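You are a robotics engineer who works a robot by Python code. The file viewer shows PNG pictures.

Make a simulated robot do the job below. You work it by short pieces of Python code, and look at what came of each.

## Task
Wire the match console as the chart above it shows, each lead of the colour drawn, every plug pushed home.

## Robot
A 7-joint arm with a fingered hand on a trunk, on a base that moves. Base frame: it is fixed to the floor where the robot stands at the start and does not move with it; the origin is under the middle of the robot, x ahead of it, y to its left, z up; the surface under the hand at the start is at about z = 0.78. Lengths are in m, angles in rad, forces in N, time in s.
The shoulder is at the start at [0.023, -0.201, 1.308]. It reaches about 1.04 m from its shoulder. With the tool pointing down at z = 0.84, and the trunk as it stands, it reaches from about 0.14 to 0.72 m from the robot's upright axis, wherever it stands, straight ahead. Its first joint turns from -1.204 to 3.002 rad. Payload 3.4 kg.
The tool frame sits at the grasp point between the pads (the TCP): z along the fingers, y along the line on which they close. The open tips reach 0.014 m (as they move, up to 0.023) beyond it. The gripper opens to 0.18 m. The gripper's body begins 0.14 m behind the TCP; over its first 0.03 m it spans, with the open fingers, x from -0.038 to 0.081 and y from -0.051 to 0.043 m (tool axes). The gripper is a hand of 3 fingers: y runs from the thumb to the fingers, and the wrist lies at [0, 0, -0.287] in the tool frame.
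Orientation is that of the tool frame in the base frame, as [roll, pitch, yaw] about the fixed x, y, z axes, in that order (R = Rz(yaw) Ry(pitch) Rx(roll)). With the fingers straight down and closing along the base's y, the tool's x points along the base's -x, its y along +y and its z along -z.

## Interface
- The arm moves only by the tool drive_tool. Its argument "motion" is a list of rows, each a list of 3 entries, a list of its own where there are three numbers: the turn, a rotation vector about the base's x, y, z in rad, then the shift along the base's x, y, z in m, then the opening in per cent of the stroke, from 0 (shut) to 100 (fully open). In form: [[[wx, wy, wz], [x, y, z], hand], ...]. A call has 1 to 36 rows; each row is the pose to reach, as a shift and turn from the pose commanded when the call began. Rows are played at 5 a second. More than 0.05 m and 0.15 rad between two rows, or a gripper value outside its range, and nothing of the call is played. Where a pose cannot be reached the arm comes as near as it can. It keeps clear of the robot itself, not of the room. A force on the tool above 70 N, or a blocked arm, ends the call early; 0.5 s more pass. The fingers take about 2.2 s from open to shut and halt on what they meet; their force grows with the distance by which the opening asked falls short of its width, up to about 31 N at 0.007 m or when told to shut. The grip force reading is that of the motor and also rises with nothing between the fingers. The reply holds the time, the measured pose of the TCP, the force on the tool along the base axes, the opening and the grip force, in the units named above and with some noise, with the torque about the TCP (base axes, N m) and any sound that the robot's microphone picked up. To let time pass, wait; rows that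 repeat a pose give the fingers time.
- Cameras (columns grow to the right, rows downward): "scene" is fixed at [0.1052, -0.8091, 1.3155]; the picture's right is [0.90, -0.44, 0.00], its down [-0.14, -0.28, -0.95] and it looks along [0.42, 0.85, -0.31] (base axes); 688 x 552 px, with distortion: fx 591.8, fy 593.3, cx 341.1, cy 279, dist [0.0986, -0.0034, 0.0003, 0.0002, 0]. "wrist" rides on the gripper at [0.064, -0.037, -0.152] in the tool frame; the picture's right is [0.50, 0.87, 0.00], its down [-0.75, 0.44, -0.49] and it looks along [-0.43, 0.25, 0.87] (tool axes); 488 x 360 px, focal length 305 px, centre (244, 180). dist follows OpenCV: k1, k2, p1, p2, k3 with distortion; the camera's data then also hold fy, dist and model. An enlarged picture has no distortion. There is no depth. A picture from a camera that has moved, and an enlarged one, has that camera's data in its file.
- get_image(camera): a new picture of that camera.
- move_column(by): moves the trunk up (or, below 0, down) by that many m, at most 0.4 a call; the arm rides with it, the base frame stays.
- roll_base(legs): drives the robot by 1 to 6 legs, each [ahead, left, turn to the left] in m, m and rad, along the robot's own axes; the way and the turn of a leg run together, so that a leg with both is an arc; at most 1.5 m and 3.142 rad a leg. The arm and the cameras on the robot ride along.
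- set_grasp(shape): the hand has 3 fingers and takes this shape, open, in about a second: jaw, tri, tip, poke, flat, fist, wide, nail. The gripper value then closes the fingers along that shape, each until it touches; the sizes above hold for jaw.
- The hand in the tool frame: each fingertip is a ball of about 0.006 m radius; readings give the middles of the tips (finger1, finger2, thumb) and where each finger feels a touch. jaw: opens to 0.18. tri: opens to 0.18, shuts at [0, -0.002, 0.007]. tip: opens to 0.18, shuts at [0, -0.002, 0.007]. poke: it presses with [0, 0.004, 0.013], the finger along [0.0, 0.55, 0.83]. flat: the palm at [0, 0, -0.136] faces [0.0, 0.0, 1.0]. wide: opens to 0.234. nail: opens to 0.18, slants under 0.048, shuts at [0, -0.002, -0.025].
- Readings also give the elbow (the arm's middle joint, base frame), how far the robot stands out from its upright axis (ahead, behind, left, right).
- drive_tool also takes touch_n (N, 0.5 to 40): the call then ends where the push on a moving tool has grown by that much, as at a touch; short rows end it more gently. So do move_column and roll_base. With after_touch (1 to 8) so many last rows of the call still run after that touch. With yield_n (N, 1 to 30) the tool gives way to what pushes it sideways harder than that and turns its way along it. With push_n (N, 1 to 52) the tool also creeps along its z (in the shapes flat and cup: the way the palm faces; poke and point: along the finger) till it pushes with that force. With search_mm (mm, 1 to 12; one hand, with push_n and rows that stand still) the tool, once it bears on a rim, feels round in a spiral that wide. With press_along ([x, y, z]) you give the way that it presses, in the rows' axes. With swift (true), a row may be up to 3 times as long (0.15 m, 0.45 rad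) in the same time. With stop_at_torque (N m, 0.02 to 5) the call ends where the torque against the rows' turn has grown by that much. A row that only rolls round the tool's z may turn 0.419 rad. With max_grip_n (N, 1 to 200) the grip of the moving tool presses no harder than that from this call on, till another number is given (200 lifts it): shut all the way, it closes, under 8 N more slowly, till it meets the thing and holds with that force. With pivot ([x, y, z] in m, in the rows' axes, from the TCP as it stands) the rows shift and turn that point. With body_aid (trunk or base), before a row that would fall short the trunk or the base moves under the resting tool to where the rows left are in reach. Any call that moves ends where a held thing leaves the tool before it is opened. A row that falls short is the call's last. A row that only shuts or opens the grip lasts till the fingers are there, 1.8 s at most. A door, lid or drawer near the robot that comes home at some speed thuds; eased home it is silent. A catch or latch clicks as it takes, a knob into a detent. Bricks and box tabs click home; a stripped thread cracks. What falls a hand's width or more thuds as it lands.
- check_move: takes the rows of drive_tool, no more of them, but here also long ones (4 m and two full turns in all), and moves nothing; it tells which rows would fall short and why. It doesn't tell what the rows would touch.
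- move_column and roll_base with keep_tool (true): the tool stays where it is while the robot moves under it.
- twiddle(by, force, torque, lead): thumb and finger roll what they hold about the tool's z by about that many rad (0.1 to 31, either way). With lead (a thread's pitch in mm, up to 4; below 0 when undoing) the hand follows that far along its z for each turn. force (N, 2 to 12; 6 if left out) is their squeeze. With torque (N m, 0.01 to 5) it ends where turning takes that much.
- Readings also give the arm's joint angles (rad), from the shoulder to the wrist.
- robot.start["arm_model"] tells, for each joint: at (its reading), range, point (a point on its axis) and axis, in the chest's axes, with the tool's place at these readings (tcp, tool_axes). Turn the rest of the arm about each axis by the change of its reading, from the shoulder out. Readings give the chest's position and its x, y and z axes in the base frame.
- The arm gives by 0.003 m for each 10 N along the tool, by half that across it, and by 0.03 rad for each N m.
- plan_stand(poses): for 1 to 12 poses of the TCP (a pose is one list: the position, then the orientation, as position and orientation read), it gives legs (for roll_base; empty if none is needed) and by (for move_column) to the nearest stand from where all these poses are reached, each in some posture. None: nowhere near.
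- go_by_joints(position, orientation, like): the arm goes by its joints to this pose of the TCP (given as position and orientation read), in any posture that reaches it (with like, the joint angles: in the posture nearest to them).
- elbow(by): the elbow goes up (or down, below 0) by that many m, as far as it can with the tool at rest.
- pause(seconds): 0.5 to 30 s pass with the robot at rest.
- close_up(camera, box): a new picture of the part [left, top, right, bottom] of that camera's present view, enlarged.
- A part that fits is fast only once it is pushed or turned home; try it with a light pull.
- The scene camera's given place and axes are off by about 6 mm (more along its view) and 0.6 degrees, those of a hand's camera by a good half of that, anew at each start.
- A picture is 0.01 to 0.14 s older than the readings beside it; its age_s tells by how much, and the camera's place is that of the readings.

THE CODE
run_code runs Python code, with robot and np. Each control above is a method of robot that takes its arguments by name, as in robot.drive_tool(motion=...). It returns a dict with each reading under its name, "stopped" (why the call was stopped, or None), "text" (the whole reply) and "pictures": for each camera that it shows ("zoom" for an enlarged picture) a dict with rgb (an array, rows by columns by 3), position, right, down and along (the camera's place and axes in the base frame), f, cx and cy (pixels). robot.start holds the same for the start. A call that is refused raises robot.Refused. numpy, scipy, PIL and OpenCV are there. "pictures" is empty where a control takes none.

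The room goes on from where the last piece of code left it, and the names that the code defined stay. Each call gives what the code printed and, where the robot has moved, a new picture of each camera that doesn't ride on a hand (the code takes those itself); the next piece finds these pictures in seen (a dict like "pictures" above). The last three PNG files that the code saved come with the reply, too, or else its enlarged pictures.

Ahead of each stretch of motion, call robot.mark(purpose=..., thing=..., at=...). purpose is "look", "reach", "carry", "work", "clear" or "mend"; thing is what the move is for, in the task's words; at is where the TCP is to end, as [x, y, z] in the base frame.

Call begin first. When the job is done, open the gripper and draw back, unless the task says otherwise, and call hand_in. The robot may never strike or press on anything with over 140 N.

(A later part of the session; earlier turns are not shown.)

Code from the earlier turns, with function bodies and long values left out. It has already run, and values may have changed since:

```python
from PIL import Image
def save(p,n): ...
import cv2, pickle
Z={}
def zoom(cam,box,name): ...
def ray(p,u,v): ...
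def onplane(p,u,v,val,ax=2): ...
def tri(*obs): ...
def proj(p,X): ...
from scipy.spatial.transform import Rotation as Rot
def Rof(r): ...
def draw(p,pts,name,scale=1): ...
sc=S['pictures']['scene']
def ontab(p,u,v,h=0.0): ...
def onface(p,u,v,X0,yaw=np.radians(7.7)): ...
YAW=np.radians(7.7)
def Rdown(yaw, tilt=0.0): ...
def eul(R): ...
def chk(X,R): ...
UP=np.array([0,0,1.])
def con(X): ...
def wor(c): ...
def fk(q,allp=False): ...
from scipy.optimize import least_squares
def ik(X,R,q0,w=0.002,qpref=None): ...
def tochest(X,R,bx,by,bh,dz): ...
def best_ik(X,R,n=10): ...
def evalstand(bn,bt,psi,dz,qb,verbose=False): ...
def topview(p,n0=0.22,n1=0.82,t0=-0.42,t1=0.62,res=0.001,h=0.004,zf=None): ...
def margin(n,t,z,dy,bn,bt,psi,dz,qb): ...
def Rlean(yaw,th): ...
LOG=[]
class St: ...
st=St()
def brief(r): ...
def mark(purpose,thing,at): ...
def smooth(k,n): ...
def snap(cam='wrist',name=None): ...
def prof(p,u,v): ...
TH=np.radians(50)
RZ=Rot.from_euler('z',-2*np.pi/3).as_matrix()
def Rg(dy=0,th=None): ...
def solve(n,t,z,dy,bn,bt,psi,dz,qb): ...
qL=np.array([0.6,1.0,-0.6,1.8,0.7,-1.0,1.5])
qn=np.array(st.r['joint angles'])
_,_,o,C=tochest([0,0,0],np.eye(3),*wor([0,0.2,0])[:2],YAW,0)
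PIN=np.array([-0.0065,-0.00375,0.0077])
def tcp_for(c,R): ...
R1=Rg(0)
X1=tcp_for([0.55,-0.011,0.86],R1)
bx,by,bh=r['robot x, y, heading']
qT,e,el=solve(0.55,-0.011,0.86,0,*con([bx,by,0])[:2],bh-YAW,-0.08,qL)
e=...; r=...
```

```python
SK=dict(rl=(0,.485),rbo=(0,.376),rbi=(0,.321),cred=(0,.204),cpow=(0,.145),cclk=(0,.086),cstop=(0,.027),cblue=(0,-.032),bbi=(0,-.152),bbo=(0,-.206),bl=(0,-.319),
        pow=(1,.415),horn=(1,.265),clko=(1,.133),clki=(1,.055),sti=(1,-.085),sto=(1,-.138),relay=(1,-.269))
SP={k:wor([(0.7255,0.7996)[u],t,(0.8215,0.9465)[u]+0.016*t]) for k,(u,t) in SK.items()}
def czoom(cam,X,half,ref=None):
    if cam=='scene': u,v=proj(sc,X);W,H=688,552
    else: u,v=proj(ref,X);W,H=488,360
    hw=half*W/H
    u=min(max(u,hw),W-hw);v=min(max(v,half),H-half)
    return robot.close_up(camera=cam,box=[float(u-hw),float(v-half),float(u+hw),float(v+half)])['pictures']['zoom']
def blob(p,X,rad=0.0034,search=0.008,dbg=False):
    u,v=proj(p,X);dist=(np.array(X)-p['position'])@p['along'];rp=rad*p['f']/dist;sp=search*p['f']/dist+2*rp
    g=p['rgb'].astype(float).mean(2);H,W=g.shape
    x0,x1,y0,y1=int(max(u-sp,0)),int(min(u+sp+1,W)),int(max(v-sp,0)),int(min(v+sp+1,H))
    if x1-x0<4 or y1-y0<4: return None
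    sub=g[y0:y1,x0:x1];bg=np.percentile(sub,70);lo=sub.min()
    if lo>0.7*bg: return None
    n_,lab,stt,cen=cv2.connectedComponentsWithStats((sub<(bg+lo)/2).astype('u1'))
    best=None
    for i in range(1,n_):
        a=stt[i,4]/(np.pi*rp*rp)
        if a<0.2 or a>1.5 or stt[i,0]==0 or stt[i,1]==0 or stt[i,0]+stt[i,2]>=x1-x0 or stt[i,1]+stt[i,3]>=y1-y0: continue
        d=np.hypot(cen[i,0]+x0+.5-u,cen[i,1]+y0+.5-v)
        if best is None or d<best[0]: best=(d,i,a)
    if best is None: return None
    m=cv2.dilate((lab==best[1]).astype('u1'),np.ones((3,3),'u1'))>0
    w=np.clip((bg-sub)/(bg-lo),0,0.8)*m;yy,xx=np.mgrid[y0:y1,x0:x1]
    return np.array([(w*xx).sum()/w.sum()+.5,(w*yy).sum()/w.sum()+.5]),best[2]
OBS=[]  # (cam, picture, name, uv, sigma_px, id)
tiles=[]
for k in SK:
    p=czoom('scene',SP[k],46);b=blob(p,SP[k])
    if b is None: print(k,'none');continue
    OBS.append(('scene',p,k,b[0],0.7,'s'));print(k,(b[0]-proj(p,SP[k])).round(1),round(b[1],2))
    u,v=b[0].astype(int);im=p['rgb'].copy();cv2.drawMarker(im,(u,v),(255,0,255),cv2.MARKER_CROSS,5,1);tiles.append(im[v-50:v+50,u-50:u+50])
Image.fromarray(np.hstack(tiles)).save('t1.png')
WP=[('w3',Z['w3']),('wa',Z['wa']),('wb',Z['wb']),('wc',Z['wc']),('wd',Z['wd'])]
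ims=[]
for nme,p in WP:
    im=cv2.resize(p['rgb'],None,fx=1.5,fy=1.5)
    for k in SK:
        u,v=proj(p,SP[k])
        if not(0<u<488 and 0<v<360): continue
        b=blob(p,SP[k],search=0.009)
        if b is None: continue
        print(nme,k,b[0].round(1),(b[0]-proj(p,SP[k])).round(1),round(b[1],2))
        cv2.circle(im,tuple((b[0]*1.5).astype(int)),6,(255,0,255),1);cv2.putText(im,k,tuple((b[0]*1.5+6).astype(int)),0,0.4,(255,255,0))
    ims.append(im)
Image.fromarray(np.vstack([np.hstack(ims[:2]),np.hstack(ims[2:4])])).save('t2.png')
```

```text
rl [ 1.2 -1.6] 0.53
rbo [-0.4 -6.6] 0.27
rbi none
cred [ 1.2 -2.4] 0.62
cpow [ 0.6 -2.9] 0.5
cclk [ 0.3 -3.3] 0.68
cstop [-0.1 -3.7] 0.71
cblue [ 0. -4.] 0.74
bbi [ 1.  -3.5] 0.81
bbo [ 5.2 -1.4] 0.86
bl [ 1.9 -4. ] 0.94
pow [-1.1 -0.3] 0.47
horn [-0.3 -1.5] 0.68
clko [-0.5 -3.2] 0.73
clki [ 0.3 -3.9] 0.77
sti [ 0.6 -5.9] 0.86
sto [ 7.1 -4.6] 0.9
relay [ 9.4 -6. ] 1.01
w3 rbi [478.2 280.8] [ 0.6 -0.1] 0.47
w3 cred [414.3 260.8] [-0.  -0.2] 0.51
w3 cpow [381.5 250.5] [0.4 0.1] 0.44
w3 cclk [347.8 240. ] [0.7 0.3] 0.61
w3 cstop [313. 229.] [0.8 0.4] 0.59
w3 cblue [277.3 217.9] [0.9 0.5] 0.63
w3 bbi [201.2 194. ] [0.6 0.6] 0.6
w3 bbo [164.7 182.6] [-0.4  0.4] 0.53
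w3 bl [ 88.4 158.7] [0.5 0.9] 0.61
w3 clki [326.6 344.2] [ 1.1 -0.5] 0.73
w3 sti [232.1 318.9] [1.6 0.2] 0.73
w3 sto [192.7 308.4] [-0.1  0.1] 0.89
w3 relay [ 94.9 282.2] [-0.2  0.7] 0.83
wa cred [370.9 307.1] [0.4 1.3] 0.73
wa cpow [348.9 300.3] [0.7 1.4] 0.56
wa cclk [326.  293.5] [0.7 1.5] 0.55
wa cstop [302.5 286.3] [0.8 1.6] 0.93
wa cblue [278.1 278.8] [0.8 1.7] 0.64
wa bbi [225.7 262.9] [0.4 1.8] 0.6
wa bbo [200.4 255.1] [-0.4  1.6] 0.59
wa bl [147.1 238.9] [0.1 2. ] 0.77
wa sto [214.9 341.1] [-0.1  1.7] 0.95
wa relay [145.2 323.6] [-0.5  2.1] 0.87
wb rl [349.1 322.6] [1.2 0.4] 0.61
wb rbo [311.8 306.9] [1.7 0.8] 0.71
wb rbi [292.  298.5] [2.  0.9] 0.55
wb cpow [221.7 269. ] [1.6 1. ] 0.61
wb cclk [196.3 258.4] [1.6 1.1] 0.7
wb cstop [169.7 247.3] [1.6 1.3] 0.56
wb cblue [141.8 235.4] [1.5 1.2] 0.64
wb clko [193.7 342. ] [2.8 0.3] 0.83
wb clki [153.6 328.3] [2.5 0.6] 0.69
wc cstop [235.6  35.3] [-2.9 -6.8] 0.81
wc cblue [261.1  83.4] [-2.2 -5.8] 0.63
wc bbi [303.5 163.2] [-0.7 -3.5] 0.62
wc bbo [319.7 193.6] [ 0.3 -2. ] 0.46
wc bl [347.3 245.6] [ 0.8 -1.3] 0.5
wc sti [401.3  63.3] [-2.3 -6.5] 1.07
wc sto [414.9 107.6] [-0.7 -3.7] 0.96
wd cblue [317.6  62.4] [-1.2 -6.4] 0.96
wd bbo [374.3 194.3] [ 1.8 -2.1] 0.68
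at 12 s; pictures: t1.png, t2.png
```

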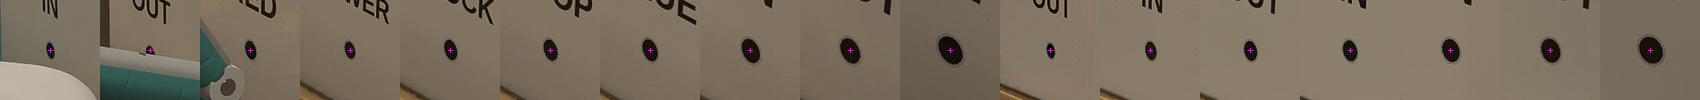

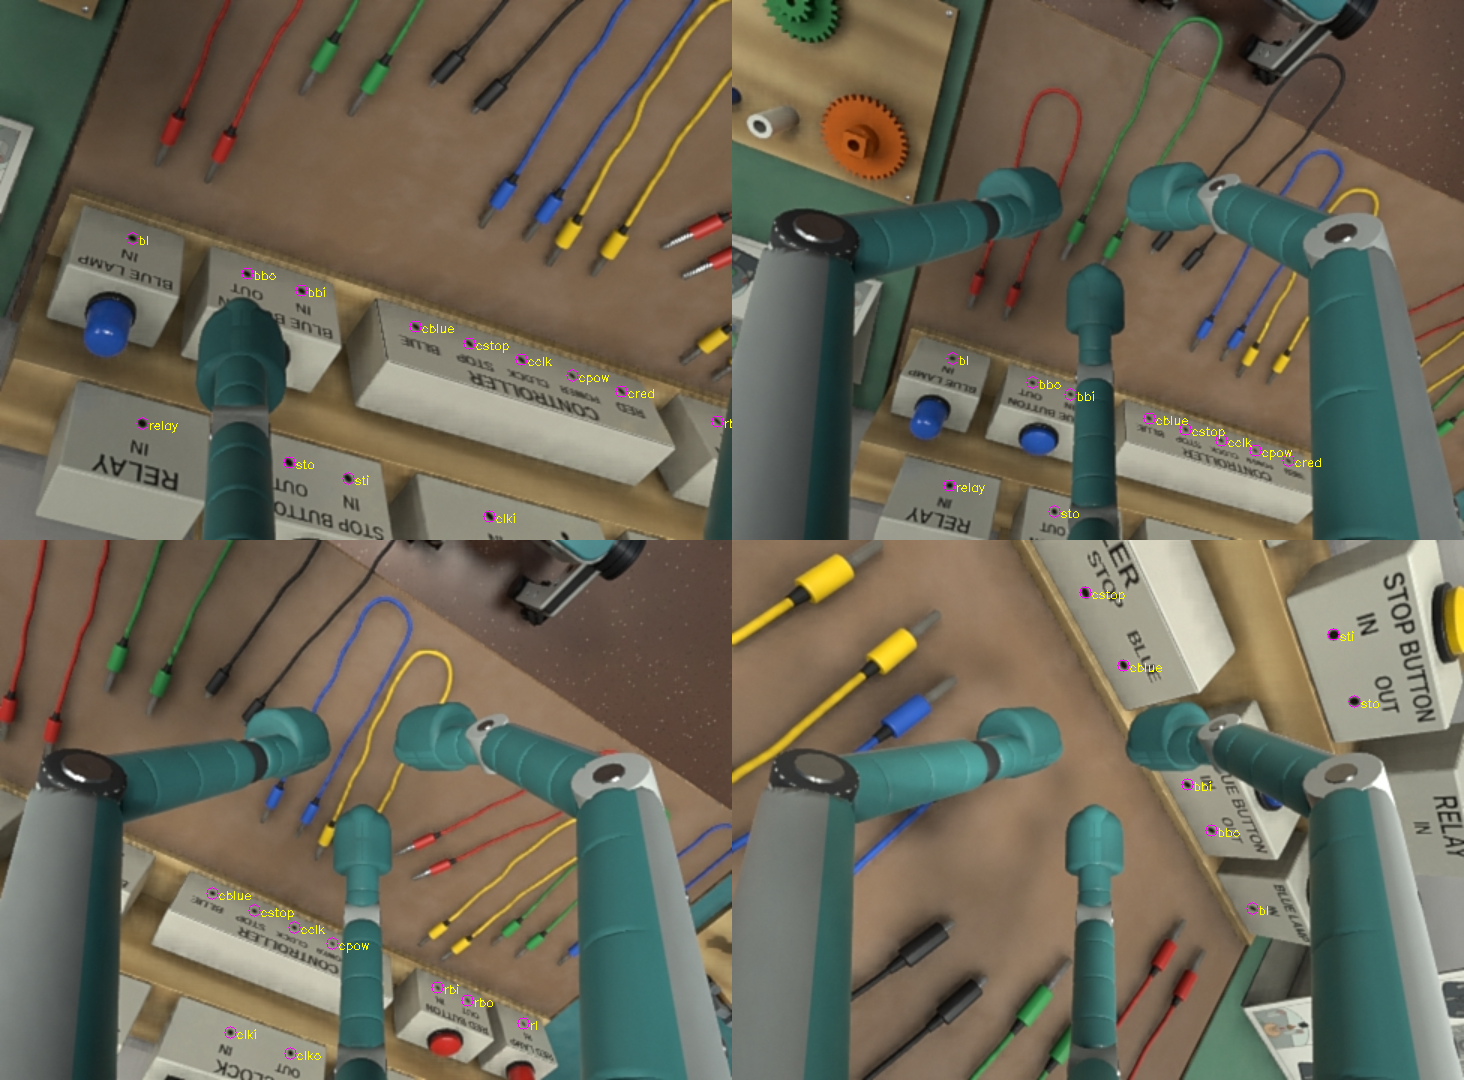

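```python
def cmask(rgb,col):
    hsv=cv2.cvtColor(rgb,cv2.COLOR_RGB2HSV).astype(int);h,s,v=hsv[...,0]*2,hsv[...,1],hsv[...,2]
    if col=='blue': return (h>205)&(h<250)&(s>90)&(v>45)
    if col=='green': return (h>100)&(h<152)&(s>100)&(v>35)
    if col=='yellow': return (h>37)&(h<60)&(s>165)&(v>65)
    if col=='red': return ((h<9)|(h>345))&(s>135)&(v>55)
    if col=='black': return (s<65)&(v<75)
def bodyblob(p,X,col,search=0.012):
    u,v=proj(p,X);dist=(np.array(X)-p['position'])@p['along'];k=p['f']/dist
    m=cmask(p['rgb'],col).astype('u1');ks=int(0.0075*k)|1
    m=cv2.morphologyEx(m,cv2.MORPH_CLOSE,np.ones((3,3),'u1'))
    mo=cv2.morphologyEx(m,cv2.MORPH_OPEN,cv2.getStructuringElement(cv2.MORPH_ELLIPSE,(max(ks,3),max(ks,3))))
    n_,lab,stt,cen=cv2.connectedComponentsWithStats(mo)
    if n_<2: return None
    d=np.hypot(cen[1:,0]+.5-u,cen[1:,1]+.5-v);i=d.argmin()+1
    if d.min()>search*k: return None
    H,W=m.shape
    if stt[i,0]==0 or stt[i,1]==0 or stt[i,0]+stt[i,2]>=W or stt[i,1]+stt[i,3]>=H: return None
    return cen[i]+.5,stt[i,4]/k/k/(0.028*0.014),k
PL={}
for nme,(u,v,col) in dict(bB1=(92,243,'blue'),bB2=(138,243,'blue'),gB1=(200,219,'green'),gB2=(246,222,'green'),yB1=(289,157,'yellow'),yB2=(335,164,'yellow'),rB1=(396,263,'red'),rB2=(437,287,'red'),
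    yA1=(503,236,'yellow'),yA2=(549,229,'yellow'),bA1=(584,247,'blue'),bA2=(631,244,'blue'),gA1=(795,310,'green'),gA2=(843,314,'green'),rA1=(887,191,'red'),rA2=(935,190,'red')).items():
    X=wor([0.82-v*0.001,0.62-u*0.001,0]);X[2]=0.7835+0.02*X[1]+0.004
    o=sc['position'];X=o+(X-o)*(X[2]+0.003-o[2])/(X[2]-o[2]);PL[nme]=(X,col)
OBS=[o for o in OBS if o[2]!='rbo']
for k in ('rbo','rbi'):
    b=blob(Z['zb'],SP[k]);OBS.append(('scene',Z['zb'],k,b[0],0.6,'s'))
for nme,p in WP:
    for k in SK:
        u,v=proj(p,SP[k])
        if not(0<u<488 and 0<v<360): continue
        b=blob(p,SP[k],search=0.009)
        if b is not None and (nme,k) not in (('wc','bbi'),('wb','cpow')): OBS.append(('wrist',p,k,b[0],0.35,nme))
for cam,nme,p,idn in [('scene',n_,Z[n_],'s') for n_ in ('z1','z2','z3')]+[('wrist',n_,Z[n_],i_) for n_,i_ in (('w1','w3'),('w2','w3'),('wa','wa'),('wb','wb'),('wc','wc'),('wd','wd'))]:
    s=''
    for k,(X,col) in PL.items():
        u,v=proj(p,X)
        if not(0<u<p['rgb'].shape[1] and 0<v<p['rgb'].shape[0]): continue
        b=bodyblob(p,X,col)
        if b is None: continue
        s+=f' {k}:{b[1]:.2f}'
        if b[1]>0.72: OBS.append((cam,p,k,b[0],max(0.4,0.0006*b[2]),idn))
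    print(nme,s)
CAL=dict(scene=np.zeros(6),wrist=np.zeros(6))
def corr(p,d):
    B=np.column_stack([p['right'],p['down'],p['along']]);U,_,Vt=np.linalg.svd(B);B=U@Vt
    B2=B@Rot.from_rotvec(d[3:]).as_matrix();q=dict(p);q['position']=np.array(p['position'])+B@d[:3];q['right'],q['down'],q['along']=B2.T
    return q
def bundle(OBS,verbose=True,extra=None):
    ids=sorted({o[5] for o in OBS if o[0]=='wrist'});sk=list(SK);pl=[k for k in PL if any(o[2]==k for o in OBS)]
    x0=np.r_[CAL['scene'],CAL['wrist'],YAW,0.7255,0.7996,0.8215,0.9465,0.79,np.array([[0,SK[k][1],0] for k in sk]).ravel(),np.array([PL[k][0][:2] for k in pl]).ravel(),np.zeros(6*len(ids))]
    def unpack(x):
        yw=x[12];n=np.array([np.cos(yw),np.sin(yw),0]);t=np.array([-np.sin(yw),np.cos(yw),0]);P={}
        s=x[18:18+3*len(sk)].reshape(-1,3);i=18+3*len(sk)
        for k,a in zip(sk,s): u=SK[k][0];P[k]=n*(x[13+u]+a[0])+t*a[1]+UP*(x[15+u]+a[2])
        for k in pl: P[k]=np.r_[x[i:i+2],x[17]];i+=2
        return P,s,dict(zip(ids,x[i:].reshape(-1,6)))
    def f(x,det=False):
        P,s,dp=unpack(x);res=[];cache={}
        for cam,p,k,uv,sg,idn in OBS:
            if id(p) not in cache: cache[id(p)]=corr(p,x[:6] if cam=='scene' else x[6:12]+dp[idn])
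            res.append((proj(cache[id(p)],P[k])-uv)/sg)
        if det: return res
        pri=[x[:3]/0.006,x[3:6]/0.008,x[6:9]/0.003,x[9:12]/0.005,s[:,0]/0.0003,s[:,2]/0.0003]+[d/np.array([.0004]*3+[.001]*3) for d in dp.values()]
        if extra: pri.append(extra(x))
        return np.r_[np.concatenate(res),np.concatenate(pri)]
    so=least_squares(f,x0,loss='soft_l1',x_scale=0.001,max_nfev=30);x=so.x
    cov=np.linalg.inv(so.jac.T@so.jac);sd=np.sqrt(np.diag(cov))
    if verbose:
        print('scene',x[:6]*1000,sd[:6]*1000);print('wrist',x[6:12]*1000,sd[6:12]*1000);print('yaw',np.degrees(x[12]),x[13:18],sd[12:18]*1000)
        res=f(x,True);print('rms',np.sqrt(np.mean(np.square(res))))
        for o,e in zip(OBS,res):
            if np.abs(e).max()>2.5: print('out',o[0],o[5],o[2],e.round(1))
    return x,unpack(x)
xb,(PB,sdev,dp)=bundle(OBS)
print({k:(v*1000).round(1) for k,v in dp.items()})
for k in PB: print(k,con(PB[k]))
```

```text
z1  bB1:0.81 bB2:0.81 gB1:0.80 gB2:0.82 yB1:0.93 yB2:0.95 rB1:0.89 rB2:0.89 yA1:0.88
z2  rB1:0.89 rB2:0.87 yA1:0.88 yA2:0.88 bA1:0.84 bA2:0.81 gA1:0.88
z3  gA2:0.89 rA1:0.85 rA2:0.85
w1  gA1:0.95 gA2:0.92 rA1:0.85 rA2:0.83
w2  yB2:1.16 rB1:0.98 rB2:1.02 yA1:1.11 yA2:1.06 bA1:1.00 bA2:0.99 gA1:0.93 gA2:0.91 rA1:0.86
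wa  gB1:0.91 yA1:1.07 yA2:1.03 bA1:0.97 bA2:0.97 gA1:0.88 gA2:0.89 rA1:0.81 rA2:0.87
wb  bB2:0.56 gB1:0.89 gB2:0.88 yB1:1.04 yB2:0.95 rB1:0.86 rB2:0.89 yA2:0.89 bA1:0.95 bA2:0.91 gA1:0.97 gA2:1.05 rA1:1.05
wc  yA1:1.21 yA2:1.11 bA1:1.00 gA1:0.97 gA2:0.50 rA1:0.91 rA2:0.93
wd  yA2:1.00 bA1:0.92 rA1:0.88 rA2:0.88
scene [ 3.014  -6.0873 10.0898 -6.1832 -2.501  -2.6988] [2.4708 2.893  1.8397 1.2423 2.3009 1.6072]
wrist [ 1.7792  1.1479  0.3847  0.4938 -1.423  -0.7569] [1.1573 1.0457 2.7618 1.8662 1.4602 2.0354]
yaw 7.125465046871089 [0.7288 0.8029 0.8204 0.9452 0.7904] [2.7508 1.6187 1.6927 2.8498 2.7739 2.8681]
rms 0.3661648784607611
{'w3': array([ 0.1,  0.2, -0.2, -1.8,  0.4, -0. ]), 'wa': array([ 0.1, -0.2,  0.1,  1.5,  0.1,  0.1]), 'wb': array([-0.1,  0. , -0.1, -0.1, -0.5,  0.1]), 'wc': array([ 0.4,  0.1,  0.2, -0. ,  0.8, -0.2]), 'wd': array([-0.6, -0.1, -0. ,  0.2, -0.9, -0. ])}
rl [0.7338 0.4993 0.8204]
rbo [0.7327 0.3882 0.8204]
rbi [0.7322 0.3327 0.8204]
cred [0.731  0.2115 0.8204]
cpow [0.7304 0.1519 0.8204]
cclk [0.7298 0.0921 0.8204]
cstop [0.7292 0.0324 0.8205]
cblue [ 0.7285 -0.0274  0.8205]
bbi [ 0.7273 -0.1488  0.8203]
bbo [ 0.7268 -0.2046  0.8204]
bl [ 0.7257 -0.3164  0.8203]
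pow [0.8072 0.4292 0.9451]
horn [0.8056 0.2753 0.9451]
clko [0.8043 0.1411 0.9452]
clki [0.8035 0.0615 0.9452]
sti [ 0.8021 -0.0798  0.9452]
sto [ 0.8016 -0.1357  0.9452]
relay [ 0.8002 -0.2673  0.9452]
bB1 [0.5834 0.5372 0.7904]
bB2 [0.5819 0.4906 0.7904]
gB1 [0.6029 0.4248 0.7904]
gB2 [0.6003 0.3772 0.7904]
yB1 [0.6654 0.3335 0.7904]
yB2 [0.657  0.2862 0.7904]
rB1 [0.5592 0.2246 0.7904]
rB2 [0.5353 0.1834 0.7904]
yA1 [0.5869 0.1153 0.7904]
yA2 [0.5922 0.0679 0.7904]
bA1 [0.5731 0.0338 0.7904]
bA2 [ 0.5745 -0.014   0.7904]
gA1 [ 0.508  -0.1786  0.7904]
gA2 [ 0.5051 -0.2263  0.7904]
rA1 [ 0.6232 -0.27    0.7904]
rA2 [ 0.6229 -0.318   0.7904]
at 12 s; pictures: none, as the robot has not moved
```

```python
CAL['scene']=xb[:6].copy();CAL['wrist']=xb[6:12].copy()
YAW=xb[12];N=np.array([np.cos(YAW),np.sin(YAW),0]);T=np.array([-np.sin(YAW),np.cos(YAW),0])
SP={k:PB[k] for k in SK};SK={k:(SK[k][0],con(SP[k])[1]) for k in SK}
for k in PL: PL[k]=(PB[k],PL[k][1])
ZT=xb[17]-0.007
def cz(cam,X,half):
    if cam=='scene': ref=corr(sc,CAL['scene']);W,H=688,552
    else: ref=corr(robot.get_image(camera='wrist')['pictures']['wrist'],CAL['wrist']);W,H=488,360
    u,v=proj(ref,X);hw=half*W/H
    u=min(max(u,hw),W-hw);v=min(max(v,half),H-half)
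    p=robot.close_up(camera=cam,box=[float(u-hw),float(v-half),float(u+hw),float(v+half)])['pictures']['zoom']
    q=corr(p,CAL[cam]);q['raw']=p;q['cam']=cam
    return q
DIM=dict(jack=dict(rb=0.007,hb=0.014,rp=0.00318,lp=0.030),dc=dict(rb=0.007,hb=0.015,rp=0.00275,lp=0.0095))
def projn(p,X):
    d=np.array(X)-p['position'];z=d@p['along']
    return np.stack([p['cx']+p['f']*(d@p['right'])/z,p['cy']+p['f']*(d@p['down'])/z],-1)
def axis_of(yaw,pitch): return np.cos(pitch)*(np.cos(yaw)*N+np.sin(yaw)*T)+np.sin(pitch)*UP
def outline(p,c,a,D):
    # returns dict of part -> (3D points, outward 3D directions)
    v=c-p['position'];v/=np.linalg.norm(v);s=np.cross(a,v);s/=np.linalg.norm(s);w=np.cross(s,a)  # w: away from camera
    if w@v<0: w=-w
    out={}
    def side(x0,x1,rad,n):
        xs=np.linspace(x0,x1,n)[:,None]
        return np.r_[c+xs*a+rad*s,c+xs*a-rad*s],np.r_[np.tile(s,(n,1)),np.tile(-s,(n,1))]
    def arc(x,rad,sg,angs):
        d=np.cos(angs)[:,None]*w*sg+np.sin(angs)[:,None]*s
        return c+x*a+rad*d,d
    sg=1 if a@v>0 else -1
    hb,rb,rp,lp=D['hb'],D['rb'],D['rp'],D['lp']
    out['body']=side(-hb+0.002,hb-0.002,rb,13)
    st0=hb+0.001+max(0,(rb-rp*0)*(a@v)/np.sqrt(1-(a@v)**2))
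    out['pin']=side(min(st0,hb+lp-0.003),hb+lp-0.002,rp,14)
    P,d=arc(hb-0.0003,rb-0.0002,-sg,np.linspace(-0.9,0.9,9));out['front']=(P,np.tile(a,(9,1))) if sg<0 else (lambda P:(P,np.tile(a,(9,1))))(arc(hb-0.0003,rb-0.0002,-1,np.linspace(-0.9,0.9,9))[0])
    out['rear']=(arc(-hb+0.0003,rb-0.0002,1 if sg>0 else -1,np.array([-1.1,-0.95,-0.8,0.8,0.95,1.1]))[0],np.tile(-a,(6,1)))
    out['tip']=(arc(hb+lp-0.0005,rp-0.0007,-1 if sg>0 else 1,np.linspace(-0.8,0.8,7))[0],np.tile(a,(7,1)))
    return out
def overlay(p,c,a,D,pts=(),crop=None):
    im=p['rgb'].copy()
    for k,(P,d) in outline(p,c,a,D).items():
        for u,v in projn(p,P)-0.5:
            if abs(u)<5000 and abs(v)<5000: cv2.circle(im,(int(round(u*8)),int(round(v*8))),8,(255,0,255),-1,cv2.LINE_AA,3)
    for X in pts:
        u,v=projn(p,X)-0.5
        if abs(u)<5000 and abs(v)<5000: cv2.drawMarker(im,(int(round(u)),int(round(v))),(0,255,255),cv2.MARKER_CROSS,9,1)
    return im
def show(ims,name='v.png'):
    H=max(i.shape[0] for i in ims);Image.fromarray(np.hstack([np.pad(i,((0,H-i.shape[0]),(0,0),(0,0))) for i in ims])).save(name)
h2=corr(Z['h2'],CAL['scene'])
zc=ZT+0.007
pts=[onplane(h2,u+.5,v+.5,zc) for u,v in ((179,226),(207,225),(285,224),(368,222))]
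print([np.linalg.norm(pts[i+1]-pts[i]) for i in range(3)],con(pts[3]-pts[0]), 'dia',38*((pts[1]-h2['position'])@h2['along'])/h2['f'])
pw=cz('wrist',PL['bA1'][0],45);ps=cz('scene',PL['bA2'][0],46)
show([overlay(pw,PL['bA1'][0],axis_of(0.05,0),DIM['jack']),overlay(ps,PL['bA2'][0],axis_of(0.03,0),DIM['jack'])])
```

```text
[np.float64(0.010007467996439697), np.float64(0.02795958654364023), np.float64(0.029798492741021827)] [ 0.0588 -0.0336  0.    ] dia 0.013646479976061186
at 12 s; pictures: v.png
```

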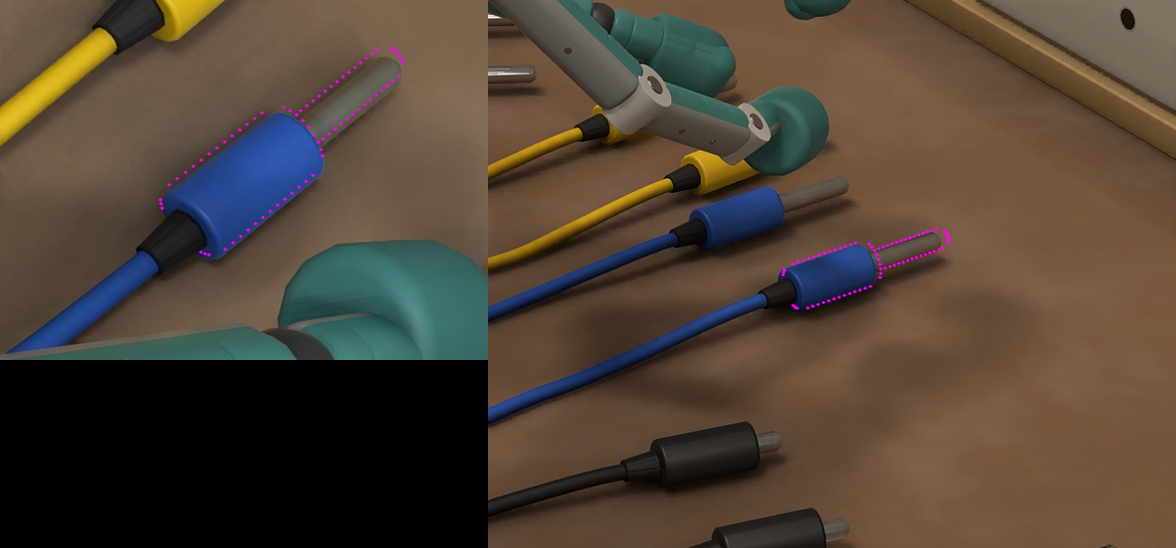

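```python
from scipy.ndimage import map_coordinates, gaussian_filter
def teal(rgb):
    hsv=cv2.cvtColor(rgb,cv2.COLOR_RGB2HSV).astype(int);h,s,v=hsv[...,0]*2,hsv[...,1],hsv[...,2]
    return (h>153)&(h<200)&(s>60)
def prep(p,col):
    if p.get('_col')!=col:
        p['_col']=col;g=p['rgb'].astype('f4');sg=1.6 if p.get('cam')=='wrist' else 1.0
        p['_lab']=cv2.GaussianBlur(cv2.cvtColor(g/255,cv2.COLOR_RGB2LAB),(0,0),sg)
        sm=cv2.GaussianBlur(p['rgb'],(0,0),1)
        p['_teal']=cv2.dilate(cv2.morphologyEx(teal(sm).astype('u1'),cv2.MORPH_OPEN,np.ones((5,5),'u1')),np.ones((3,3),'u1'));p['_m']=cmask(sm,col).astype('u1')
def edges(p,c,a,D,col,rng_m,parts):
    prep(p,col);k=p['f']/((c-p['position'])@p['along']);R_=max(int(rng_m*k),3);ss=np.arange(-R_,R_+1.);H,W=p['_m'].shape;out=[]
    dd=max(3,0.0007*k)
    for part,(P,d) in outline(p,c,a,D).items():
        if part not in parts: continue
        uv=projn(p,P);nn=projn(p,P+d*0.001)-uv
        if part in('body','pin'):
            tt=projn(p,P+a*0.001)-uv;tt/=np.linalg.norm(tt,axis=1)[:,None];nn=nn-tt*(nn*tt).sum(1)[:,None]
        nn/=np.linalg.norm(nn,axis=1)[:,None]
        for j in range(len(P)):
            L=uv[j]+ss[:,None]*nn[j]-0.5
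            if L.min()<dd+1 or L[:,0].max()>W-dd-2 or L[:,1].max()>H-dd-2: continue
            pr=np.stack([map_coordinates(p['_lab'][...,ch],[L[:,1],L[:,0]],order=1) for ch in range(3)],1)
            gr=np.gradient(pr,axis=0);g=np.sqrt((gr**2*[0.35 if col!='black' and part not in('pin','tip') else 1,1,1] ).sum(1)) if part not in('pin','tip') else np.sqrt((gr**2*[1,4,4]).sum(1))
            at=lambda M,off: M[np.round(L[:,1]+off*nn[j,1]).astype(int),np.round(L[:,0]+off*nn[j,0]).astype(int)]>0
            ok=~at(p['_teal'],dd)&~at(p['_teal'],-dd)&~at(p['_teal'],0)
            if part in('pin','tip'):
                if col!='black': ok&=~at(p['_m'],dd)&~at(p['_m'],-dd)
            else: ok&=at(p['_m'],-dd)&~at(p['_m'],dd)
            ok[[0,-1]]=False;ok[1:-1]&=(g[1:-1]>=g[:-2])&(g[1:-1]>=g[2:])
            sc_=g*ok*np.exp(-0.5*(ss/R_)**2);i=sc_.argmax()
            if sc_[i]<0.35: continue
            den=g[i-1]-2*g[i]+g[i+1];o=0.5*(g[i-1]-g[i+1])/den if den<0 else 0
            out.append((part,j,uv[j]+(ss[i]+o)*nn[j],nn[j],k))
    return out
ALLP=('body','pin','front','rear','tip')
def fitplug(ps,c0,yaw0,pit0,col,sig=(0.003,0.003,0.003,0.2,0.2),rngs=(0.003,0.002,0.001,0.0007),parts=ALLP,shift=True):
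    D=DIM['dc' if col=='black' else 'jack'];c0=np.array(c0);x=np.zeros(5+2*len(ps))
    def get(x): return c0+wor(x[:3]),axis_of(yaw0+x[3],pit0+x[4])
    def sh(p,x,i):
        q=dict(p);q['position']=p['position']+x[5+2*i]*p['right']+x[6+2*i]*p['down'];return q
    for p in ps: prep(p,col)
    for rg in rngs:
        c,a=get(x);E=[edges(sh(p,x,i),c,a,D,col,rg,parts) for i,p in enumerate(ps)]
        def f(x):
            c,a=get(x);res=[]
            for i,(p,e) in enumerate(zip(ps,E)):
                q=sh(p,x,i);O={k:projn(q,v[0]) for k,v in outline(q,c,a,D).items()}
                res+=[((O[pt][j]-uv)@nn)/k/0.00025 for pt,j,uv,nn,k in e]
            return np.r_[res,x[:5]/np.array(sig),x[5:]/(0.0003 if shift else 1e-6)]
        so=least_squares(f,x,loss='cauchy',x_scale=[.001]*3+[.03]*2+[.001]*(2*len(ps)));x=so.x
    c,a=get(x);sd=np.sqrt(np.diag(np.linalg.pinv(so.jac.T@so.jac)))[:5]
    info=dict(c=c,a=a,yaw=yaw0+x[3],pitch=pit0+x[4],n=[len(e) for e in E],sd=sd,rms=float(np.median(np.abs(so.fun)))*0.25,ps=[sh(p,x,i) for i,p in enumerate(ps)],D=D,sh=x[5:]*1000,tip=c+a*(D['hb']+D['lp']))
    return info
def rep(F): print('c',con(F['c']),'yaw %.1f pitch %.1f'%(np.degrees(F['yaw']),np.degrees(F['pitch'])),'n',F['n'],'sd',(F['sd'][:3]*1000).round(2),np.degrees(F['sd'][3:]).round(1),'res %.2f'%F['rms'],'sh',F['sh'].round(1))
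def showfit(F,pts=(),name='v.png',half=None):
    ims=[]
    for p in F['ps']:
        im=overlay(p,F['c'],F['a'],F['D'],pts)
        if p['rgb'].shape[0]>400:
            u,v=projn(p,F['c']+F['a']*0.02);u=int(np.clip(u,190,688-190));v=int(np.clip(v,180,548-180));im=im[v-180:v+180,u-190:u+190]
        ims.append(im)
    show(ims,name)
ps1=cz('scene',PL['bA1'][0],46)
F=fitplug([pw,ps1],PL['bA1'][0],0.05,0,'blue');rep(F)
F2=fitplug([ps],PL['bA2'][0],0.03,0,'blue',sig=(.003,.003,.0001,.2,.002));rep(F2)
show([overlay(F['ps'][0],F['c'],F['a'],F['D']),overlay(F2['ps'][0],F2['c'],F2['a'],F2['D'])])
```

```text
c [0.5737 0.0385 0.7881] yaw 2.4 pitch -0.7 n [75, 72] sd [0.54 0.3  0.8 ] [0.1 0.2] res 0.08 sh [-0.  -0.1  3.   1.5]
c [ 0.5724 -0.0088  0.7904] yaw 3.4 pitch -1.1 n [73] sd [0.49 0.6  0.1 ] [0.3 0.2] res 0.08 sh [ 0.  -0.1]
at 12 s; pictures: v.png
```

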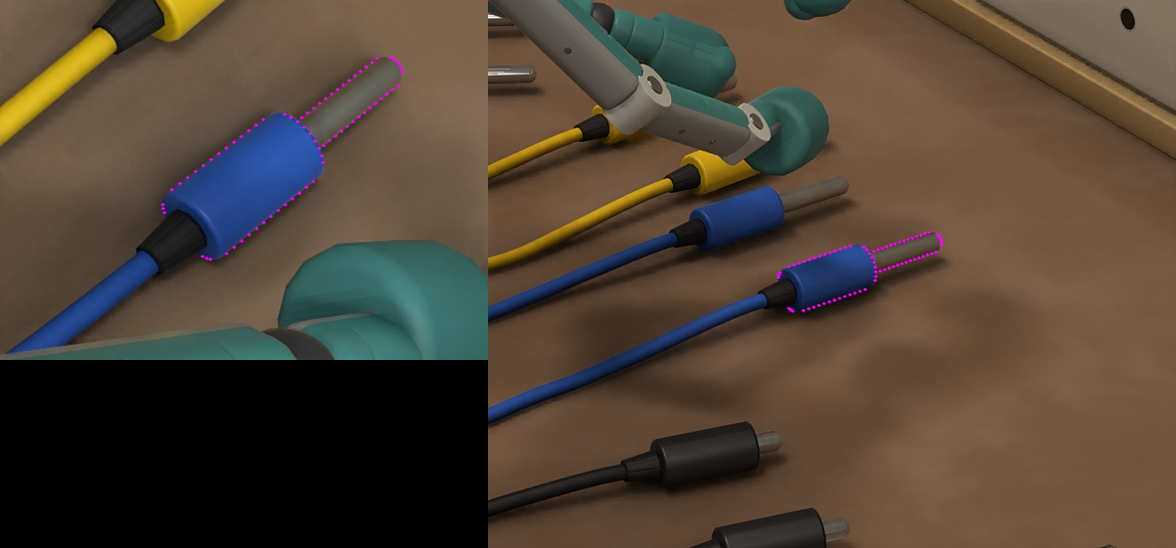

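```python
pp=[robot.get_image(camera='wrist')['pictures']['wrist'] for i in range(5)]
print(np.array([np.r_[p['position'],p['along'],p['right']] for p in pp]))
def fitplug(ps,c0,yaw0,pit0,col,sig=(0.003,0.003,0.003,0.2,0.2),rngs=(0.003,0.002,0.001,0.0007),parts=ALLP,shift=0.0003):
    D=DIM['dc' if col=='black' else 'jack'];c0=np.array(c0);m=len(ps);x=np.zeros(5+7*m)
    def get(x): return c0+wor(x[:3]),axis_of(yaw0+x[3],pit0+x[4])
    def sh(p,x,i):
        q=dict(p);q['position']=p['position']+x[5+2*i]*p['right']+x[6+2*i]*p['down'];return q
    for p in ps: prep(p,col)
    pi={k:i for i,k in enumerate(ALLP)}
    for it,rg in enumerate(rngs):
        c,a=get(x);E=[edges(sh(p,x,i),c,a,D,col,rg,parts) for i,p in enumerate(ps)]
        sc_=max(1,rg/0.001)
        def f(x):
            c,a=get(x);res=[];b=x[5+2*m:].reshape(m,5)
            for i,(p,e) in enumerate(zip(ps,E)):
                q=sh(p,x,i);O={k:projn(q,v[0]) for k,v in outline(q,c,a,D).items()}
                res+=[(((O[pt][j]-uv)@nn)/k+b[i,pi[pt]])/0.00025/sc_ for pt,j,uv,nn,k in e]
            res=np.array(res);res=np.sign(res)*np.sqrt(np.log1p(res*res))
            return np.r_[res,x[:5]/np.array(sig),x[5:5+2*m]/shift,x[5+2*m:]/0.0002]
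        so=least_squares(f,x,x_scale=[.001]*3+[.03]*2+[.001]*(7*m),max_nfev=25);x=so.x
    c,a=get(x);sd=np.sqrt(np.diag(np.linalg.pinv(so.jac.T@so.jac)))[:5]
    return dict(c=c,a=a,yaw=yaw0+x[3],pitch=pit0+x[4],n=[len(e) for e in E],sd=sd,rms=float(np.median(np.abs(so.fun)))*0.25,ps=[sh(p,x,i) for i,p in enumerate(ps)],D=D,sh=x[5:5+2*m]*1000,tip=c+a*(D['hb']+D['lp']),b=x[5+2*m:]*1000)
F=fitplug([pw,ps1],PL['bA1'][0],0.05,0,'blue');rep(F);print(F['b'])
for k in ('yA2','bA2'):
    F=fitplug([cz('wrist',PL[k][0],45),cz('scene',PL[k][0],46)],PL[k][0],0.05,0,PL[k][1]);rep(F);print(F['b'],con(PL[k][0]))
showfit(F)
```

```text
[[ 0.4459  0.112   0.9981  0.559  -0.3531 -0.7502  0.62   -0.4227  0.661 ]
 [ 0.4459  0.112   0.9981  0.559  -0.3531 -0.7502  0.62   -0.4227  0.661 ]
 [ 0.4459  0.112   0.9981  0.559  -0.3531 -0.7502  0.62   -0.4227  0.661 ]
 [ 0.4459  0.112   0.9981  0.559  -0.3531 -0.7502  0.62   -0.4227  0.661 ]
 [ 0.4459  0.112   0.9981  0.559  -0.3531 -0.7502  0.62   -0.4227  0.661 ]]
c [0.5712 0.0388 0.7906] yaw 2.3 pitch -0.6 n [66, 65] sd [0.34 0.27 0.37] [0.1 0.2] res 0.03 sh [-0.5  0.2  0.5 -0.2]
[-0.1673 -0.0687  0.2261 -0.1516 -0.1588 -0.1944  0.0105 -0.1381  0.0696 -0.0516]
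c [0.5911 0.073  0.7904] yaw 6.4 pitch -2.6 n [42, 16] sd [0.39 0.28 0.41] [0.3 0.4] res 0.07 sh [ 0.2 -0.1 -0.2  0.1]
[-0.113  -0.     -0.0296  0.0929  0.0485 -0.1745  0.1248 -0.     -0.0368  0.0392] [0.5915 0.0739 0.7904]
c [ 0.5726 -0.0088  0.7905] yaw 2.2 pitch -0.5 n [23, 73] sd [0.35 0.3  0.35] [0.2 0.2] res 0.04 sh [-0.3  0.1  0.3 -0.2]
[-0.0687 -0.0939 -0.     -0.      0.1508 -0.2266  0.0405  0.1016 -0.077  -0.3364] [ 0.5746 -0.0082  0.7904]
at 12 s; pictures: v.png
```

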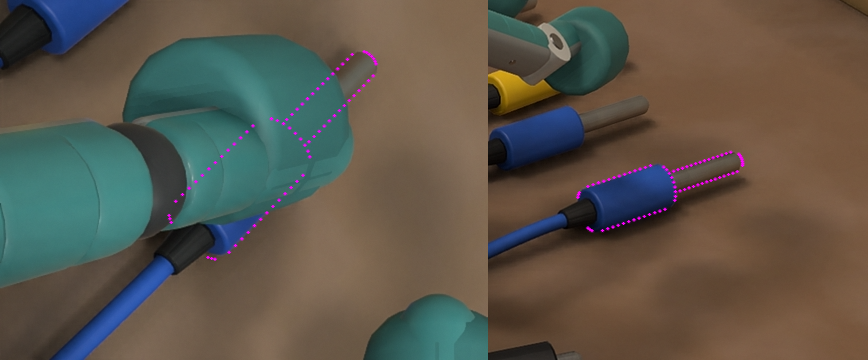

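```python
from scipy.spatial.transform import Slerp
from scipy.interpolate import PchipInterpolator
st.g=16
def pose(): return np.array(st.r['position']),Rof(st.r)
def pinch(r=None):
    r=r or st.r;f=np.array(r['fingertips']);return con(np.array(r['position'])+Rof(r)@((f[1]+f[2])/2))
def tipsc(r=None):
    r=r or st.r;return np.array([con(np.array(r['position'])+Rof(r)@np.array(t)) for t in r['fingertips']])
def here(): P,R=pose();return con(P+R@PIN)
def path(wps,R1=None,g=None,v=0.035,w=0.1,nmin=2,hold=0,gwin=(0,1),rwin=(0,1),ease=True):
    # wps: console coordinates of the pinch point; smooth curve from the measured pose
    P,R=pose();R1=R if R1 is None else R1;g=st.g if g is None else g
    pts=np.array([here()]+[np.array(p,float) for p in wps]);d=np.r_[0,np.cumsum(np.maximum(np.linalg.norm(np.diff(pts,axis=0),axis=1),1e-5))]
    cur=PchipInterpolator(d/d[-1],pts);rv=Rot.from_matrix(R1@R.T).as_rotvec()
    n=int(np.ceil(max(nmin,d[-1]/v*(1.25 if ease else 1),np.linalg.norm(rv)/w/(rwin[1]-rwin[0]))))
    while True:
        rows=[];ok=True;pr=np.zeros(3);ps=np.zeros(3)
        for k in range(1,n+1):
            s=k/n
            if ease: s=0.3*s+0.7*s*s*(3-2*s)
            sr=np.clip((s-rwin[0])/(rwin[1]-rwin[0]),0,1);sg=np.clip((k/n-gwin[0])/(gwin[1]-gwin[0]),0,1)
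            Rk=Rot.from_rotvec(rv*sr).as_matrix()@R;sh=wor(cur(s))-Rk@PIN-P
            if np.linalg.norm(sh-ps)>0.048 or np.linalg.norm(rv*sr-pr)>0.14: ok=False
            ps,pr=sh,rv*sr
            rows.append([[float(a) for a in rv*sr],[float(a) for a in sh],float(st.g+(g-st.g)*sg)])
        if ok: break
        n+=1
    return rows+[rows[-1]]*hold
def run(rows,check=True,quiet=False,**kw):
    if check:
        t=robot.check_move(motion=rows)['text']
        if not t.startswith('every row'): print('CHECK:',t);raise RuntimeError('out of reach')
    r=robot.drive_tool(motion=rows,**kw);st.r=r;st.g=rows[-1][2]
    if not quiet:
        print('t',r['t'],'stop:',r['stopped'],'| pinch',here().round(4),'F',con(r['force']).round(1),'w',r['gripper_width'],'ff',r['finger_force'],'q',np.round(r['joint angles'],2))
        known=('t','position','orientation','force','ft_torque','gripper_width','finger_force','shape','fingertips','joint angles','elbow','trunk travel','robot x','stands out','chest','joints allow')
        for l in r['text'].split('\n'):
            if not any(l.startswith(k+':') or (len(k)>8 or k in('chest','robot x')) and l.startswith(k) for k in known): print('   >',l)
    return r
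c=con(F['c']);yw=F['yaw'];BACK=0.0065
G=c-BACK*np.array([np.cos(yw),np.sin(yw),0]);print(G)
mark('reach','blue lead plug',tcp_for(G,Rg(yw)))
run(path([G+[0,0,0.014]],Rg(yw),g=14.5,v=0.02))
print(tipsc())
run(path([G+[0,0,-0.004]],Rg(yw),v=0.002,ease=False),touch_n=2.5)
print(tipsc(),st.r['text'])
pw=cz('wrist',F['c'],50);ps=cz('scene',F['c'],46)
tw=[wor(t) for t in tipsc()]
show([overlay(pw,F['c'],F['a'],F['D'],tw),overlay(ps,F['c'],F['a'],F['D'],tw)])
```

```text
[ 0.5661 -0.009   0.7905]
t 13.2 stop: None | pinch [ 0.5674 -0.0084  0.8042] F [ 0.3 -1.  -0.5] w 0.0255 ff 0.0 q [ 0.    0.2  -0.26  2.16 -0.07 -1.22  1.36]
[[ 0.5855 -0.0084  0.8238]
 [ 0.5666 -0.0244  0.8027]
 [ 0.564   0.0087  0.8024]]
t 15.9 stop: stopped in row 9: the force on the tool changed by as much as was asked; the commanded pose now lies on the row's line, as far along as the tool got | pinch [ 0.5657 -0.0088  0.7881] F [0.4 0.2 0.5] w 0.0249 ff 0.0 q [-0.02  0.19 -0.26  2.13 -0.08 -1.17  1.36]
   > touch: [-, -, [-0.0035, -0.0194, 0.0145]]
   > stopped in row 9: the force on the tool changed by as much as was asked; the commanded pose now lies on the row's line, as far along as the tool got
[[ 0.5839 -0.0088  0.8077]
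 [ 0.5649 -0.0248  0.7865]
 [ 0.5633  0.0083  0.7869]] t: 15.9
position: [0.5614, 0.0613, 0.7988]
orientation: [2.605, -0.725, 0.895]
force: [0.4, 0.3, 0.5]
ft_torque: [0.0, 0.01, 0.0]
gripper_width: 0.0249
finger_force: 0.0
shape: jaw
fingertips: [[0.0162, 0.0102, 0.009], [-0.0163, 0.009, 0.0076], [0.0003, -0.0196, 0.0071]]
touch: [-, -, [-0.0035, -0.0194, 0.0145]]
joint angles: [-0.019, 0.194, -0.255, 2.128, -0.077, -1.173, 1.361]
elbow: [0.021, -0.0658, 0.8483]
joints allow a turn about the tool's z of: [0.873, -6.109]
trunk travel left (down, up): [-0.335, 0.207]
robot x, y, heading: [-0.0537, 0.1941, 0.129]
stands out: [0.619, 0.287, 0.269, 0.336]
chest position: [-0.0397, 0.1941, 1.2282]
chest axes: [[0.9899, 0.1341, -0.0468], [-0.1341, 0.991, 0.003], [0.0468, 0.0033, 0.9989]]
stopped in row 9: the force on the tool changed by as much as was asked; the commanded pose now lies on the row's line, as far along as the tool got
at 16 s; pictures: scene, v.png
```

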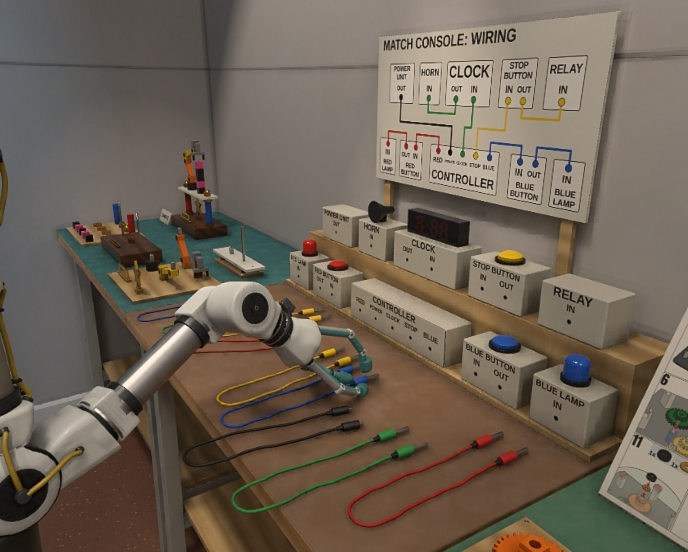

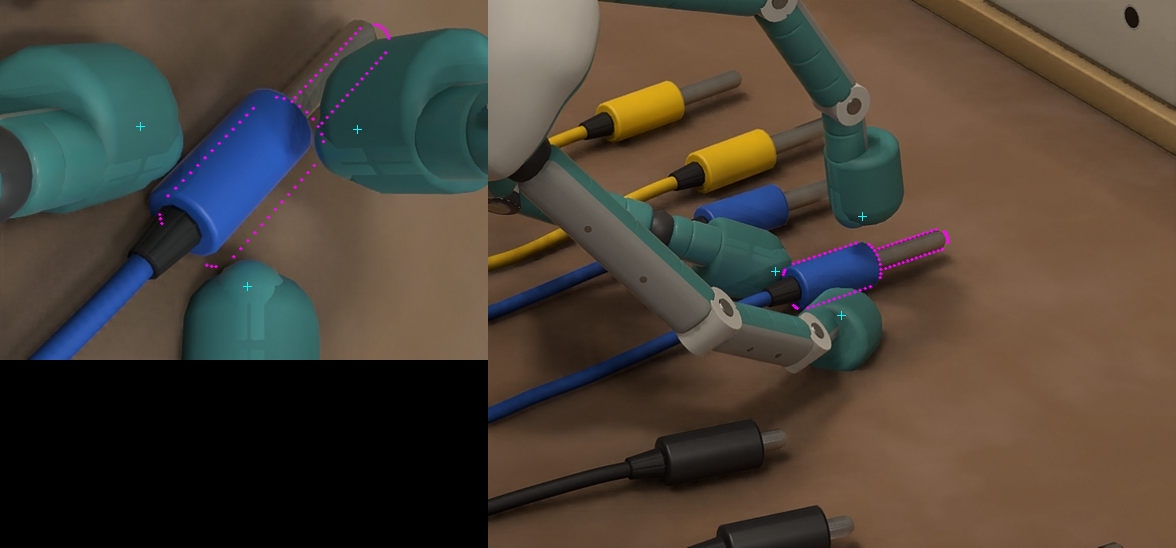

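```python
Fw=fitplug([pw],F['c']+[0,0,-0.003],F['yaw'],0,'blue',sig=(.004,.004,.004,.1,.02),rngs=(0.004,0.003,0.002,0.001,0.0007),shift=1e-6);rep(Fw)
Fs=fitplug([ps],F['c'],F['yaw'],0,'blue',shift=1e-6);rep(Fs)
OBS=[o if o[2] in SK else (o[0],o[1],o[2],o[3],o[4]*2,o[5]) for o in OBS]
OBS.append(('wrist',pw['raw'],'bA2',projn(pw,Fw['c']),1.5,'we'))
OBS.append(('scene',ps['raw'],'bA2',projn(ps,Fs['c']),0.6,'s'))
# sockets seen from here
ref=corr(robot.get_image(camera='wrist')['pictures']['wrist'],CAL['wrist'])
for k in SK:
    u,v=proj(ref,SP[k])
    if 0<u<488 and 0<v<360:
        p=cz('wrist',SP[k],40);b=blob(p,SP[k])
        if b is not None: print(k,b[0]-proj(p,SP[k]),b[1])
        if b is not None and b[1]>0.6: OBS.append(('wrist',p['raw'],k,b[0],1.0,'we'))
xb,(PB,sdev,dp)=bundle(OBS,extra=lambda x:[(x[17]-0.787)/0.0004])
print({k:(v*1000).round(1) for k,v in dp.items()})
def adopt():
    global SP,SK,YAW,N,T
    CAL['scene']=xb[:6].copy();CAL['wrist']=xb[6:12].copy()
    YAW=xb[12];N=np.array([np.cos(YAW),np.sin(YAW),0]);T=np.array([-np.sin(YAW),np.cos(YAW),0])
    SP={k:PB[k] for k in SK};SK={k:(SK[k][0],con(SP[k])[1]) for k in SK}
    for k in PL:
        if k in PB: PL[k]=(PB[k],PL[k][1])
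adopt();ZT=0.780
pw=cz('wrist',PL['bA2'][0],50);ps=cz('scene',PL['bA2'][0],46)
F=fitplug([pw,ps],PL['bA2'][0],0.04,0,'blue');rep(F);print(tipsc())
showfit(F,[wor(t) for t in tipsc()])
```

```text
c [ 0.5735 -0.0073  0.788 ] yaw -1.1 pitch 0.1 n [47] sd [1.11 0.59 1.43] [0.5 0.8] res 0.11 sh [-0.  0.]
c [ 0.5727 -0.0086  0.7902] yaw 3.7 pitch -1.3 n [60] sd [1.51 2.13 1.41] [0.6 0.4] res 0.02 sh [ 0. -0.]
cblue [-10.9986  -3.1132] 1.2442078229764035
scene [ 3.6644 -2.8291 10.7733 -5.2792 -1.6785 -2.2157] [2.5459 1.8125 1.9157 1.5034 2.4517 1.9859]
wrist [ 1.5384  0.2401  2.3337 -0.455  -1.943   0.8539] [0.8416 0.9649 1.0473 1.9798 1.5514 2.1186]
yaw 6.990389788449468 [0.7308 0.8049 0.8175 0.9425 0.787 ] [2.8428 0.8248 0.9603 0.5668 0.7277 0.3996]
rms 0.2691322402515833
{'w3': array([ 0. ,  0.1, -0.2, -1.2,  0.4, -0.1]), 'wa': array([ 0.1, -0.2,  0.1,  2. ,  0.2,  0. ]), 'wb': array([-0. ,  0.1, -0. , -0.4, -0.2,  0.1]), 'wc': array([ 0. , -0. ,  0.1,  0.2,  0. , -0.1]), 'wd': array([-1.2, -0.2,  0. ,  0.5, -1.5, -0.1]), 'we': array([ 0.6,  0.3,  0. , -0.3,  0.5,  0.2])}
c [ 0.575  -0.006   0.7864] yaw 1.6 pitch 0.3 n [36, 53] sd [0.34 0.27 0.33] [0.4 0.3] res 0.04 sh [ 0.2 -0.1 -0.1  0.1]
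[[ 0.5839 -0.0074  0.8077]
 [ 0.565  -0.0234  0.7865]
 [ 0.5633  0.0096  0.7869]]
at 16 s; pictures: v.png
```

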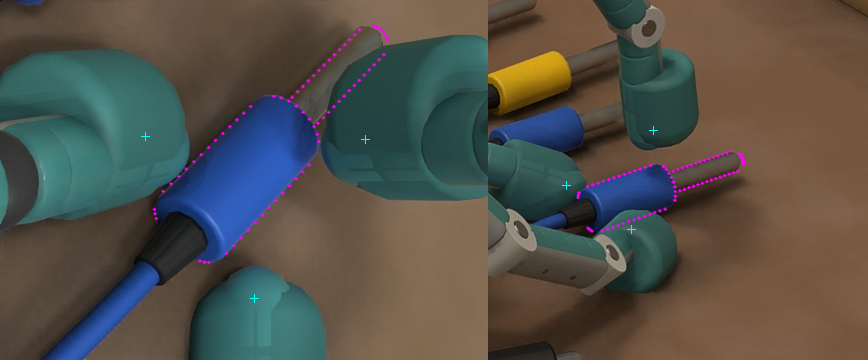

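```python
h=here()
mark('reach','blue lead plug',tcp_for(h+[0.003,0.0006,-0.001],Rof(st.r)))
rows=path([h+[0.0028,0.0006,0.0003]],nmin=2)
rows+=[[rows[-1][0],list(np.array(rows[-1][1])+[0,0,dz]),g] for dz,g in ((0,12),(-0.0006,9.5),(-0.0012,7.5),(-0.0013,6),(-0.0013,6),(-0.0013,6))]
run(rows);print(tipsc(),st.r['fingertips'])
pw=cz('wrist',F['c']+0.01*F['a'],55);ps=cz('scene',F['c'],46)
F=fitplug([pw,ps],F['c'],0.04,0,'blue');rep(F)
showfit(F,[wor(t) for t in tipsc()])
```

```text
t 17.8 stop: None | pinch [ 0.5673 -0.0089  0.7914] F [-0.5 -0.1  4.3] w 0.0093 ff 5.1 q [-0.01  0.19 -0.26  2.12 -0.08 -1.17  1.36]
   > mean force: [-1.31, 0.35, 4.46]
[[ 0.5686 -0.0072  0.8004]
 [ 0.5722 -0.0177  0.7996]
 [ 0.5679  0.0001  0.7939]] [[0.0011, -0.0013, 0.003], [-0.003, 0.0086, 0.0059], [0.0002, -0.0103, 0.0068]]
c [ 0.576  -0.0096  0.7878] yaw 10.4 pitch 0.3 n [30, 24] sd [0.37 0.44 0.47] [0.6 0.5] res 0.03 sh [-0.1 -0.   0.  -0. ]
at 18 s; pictures: scene, v.png
```

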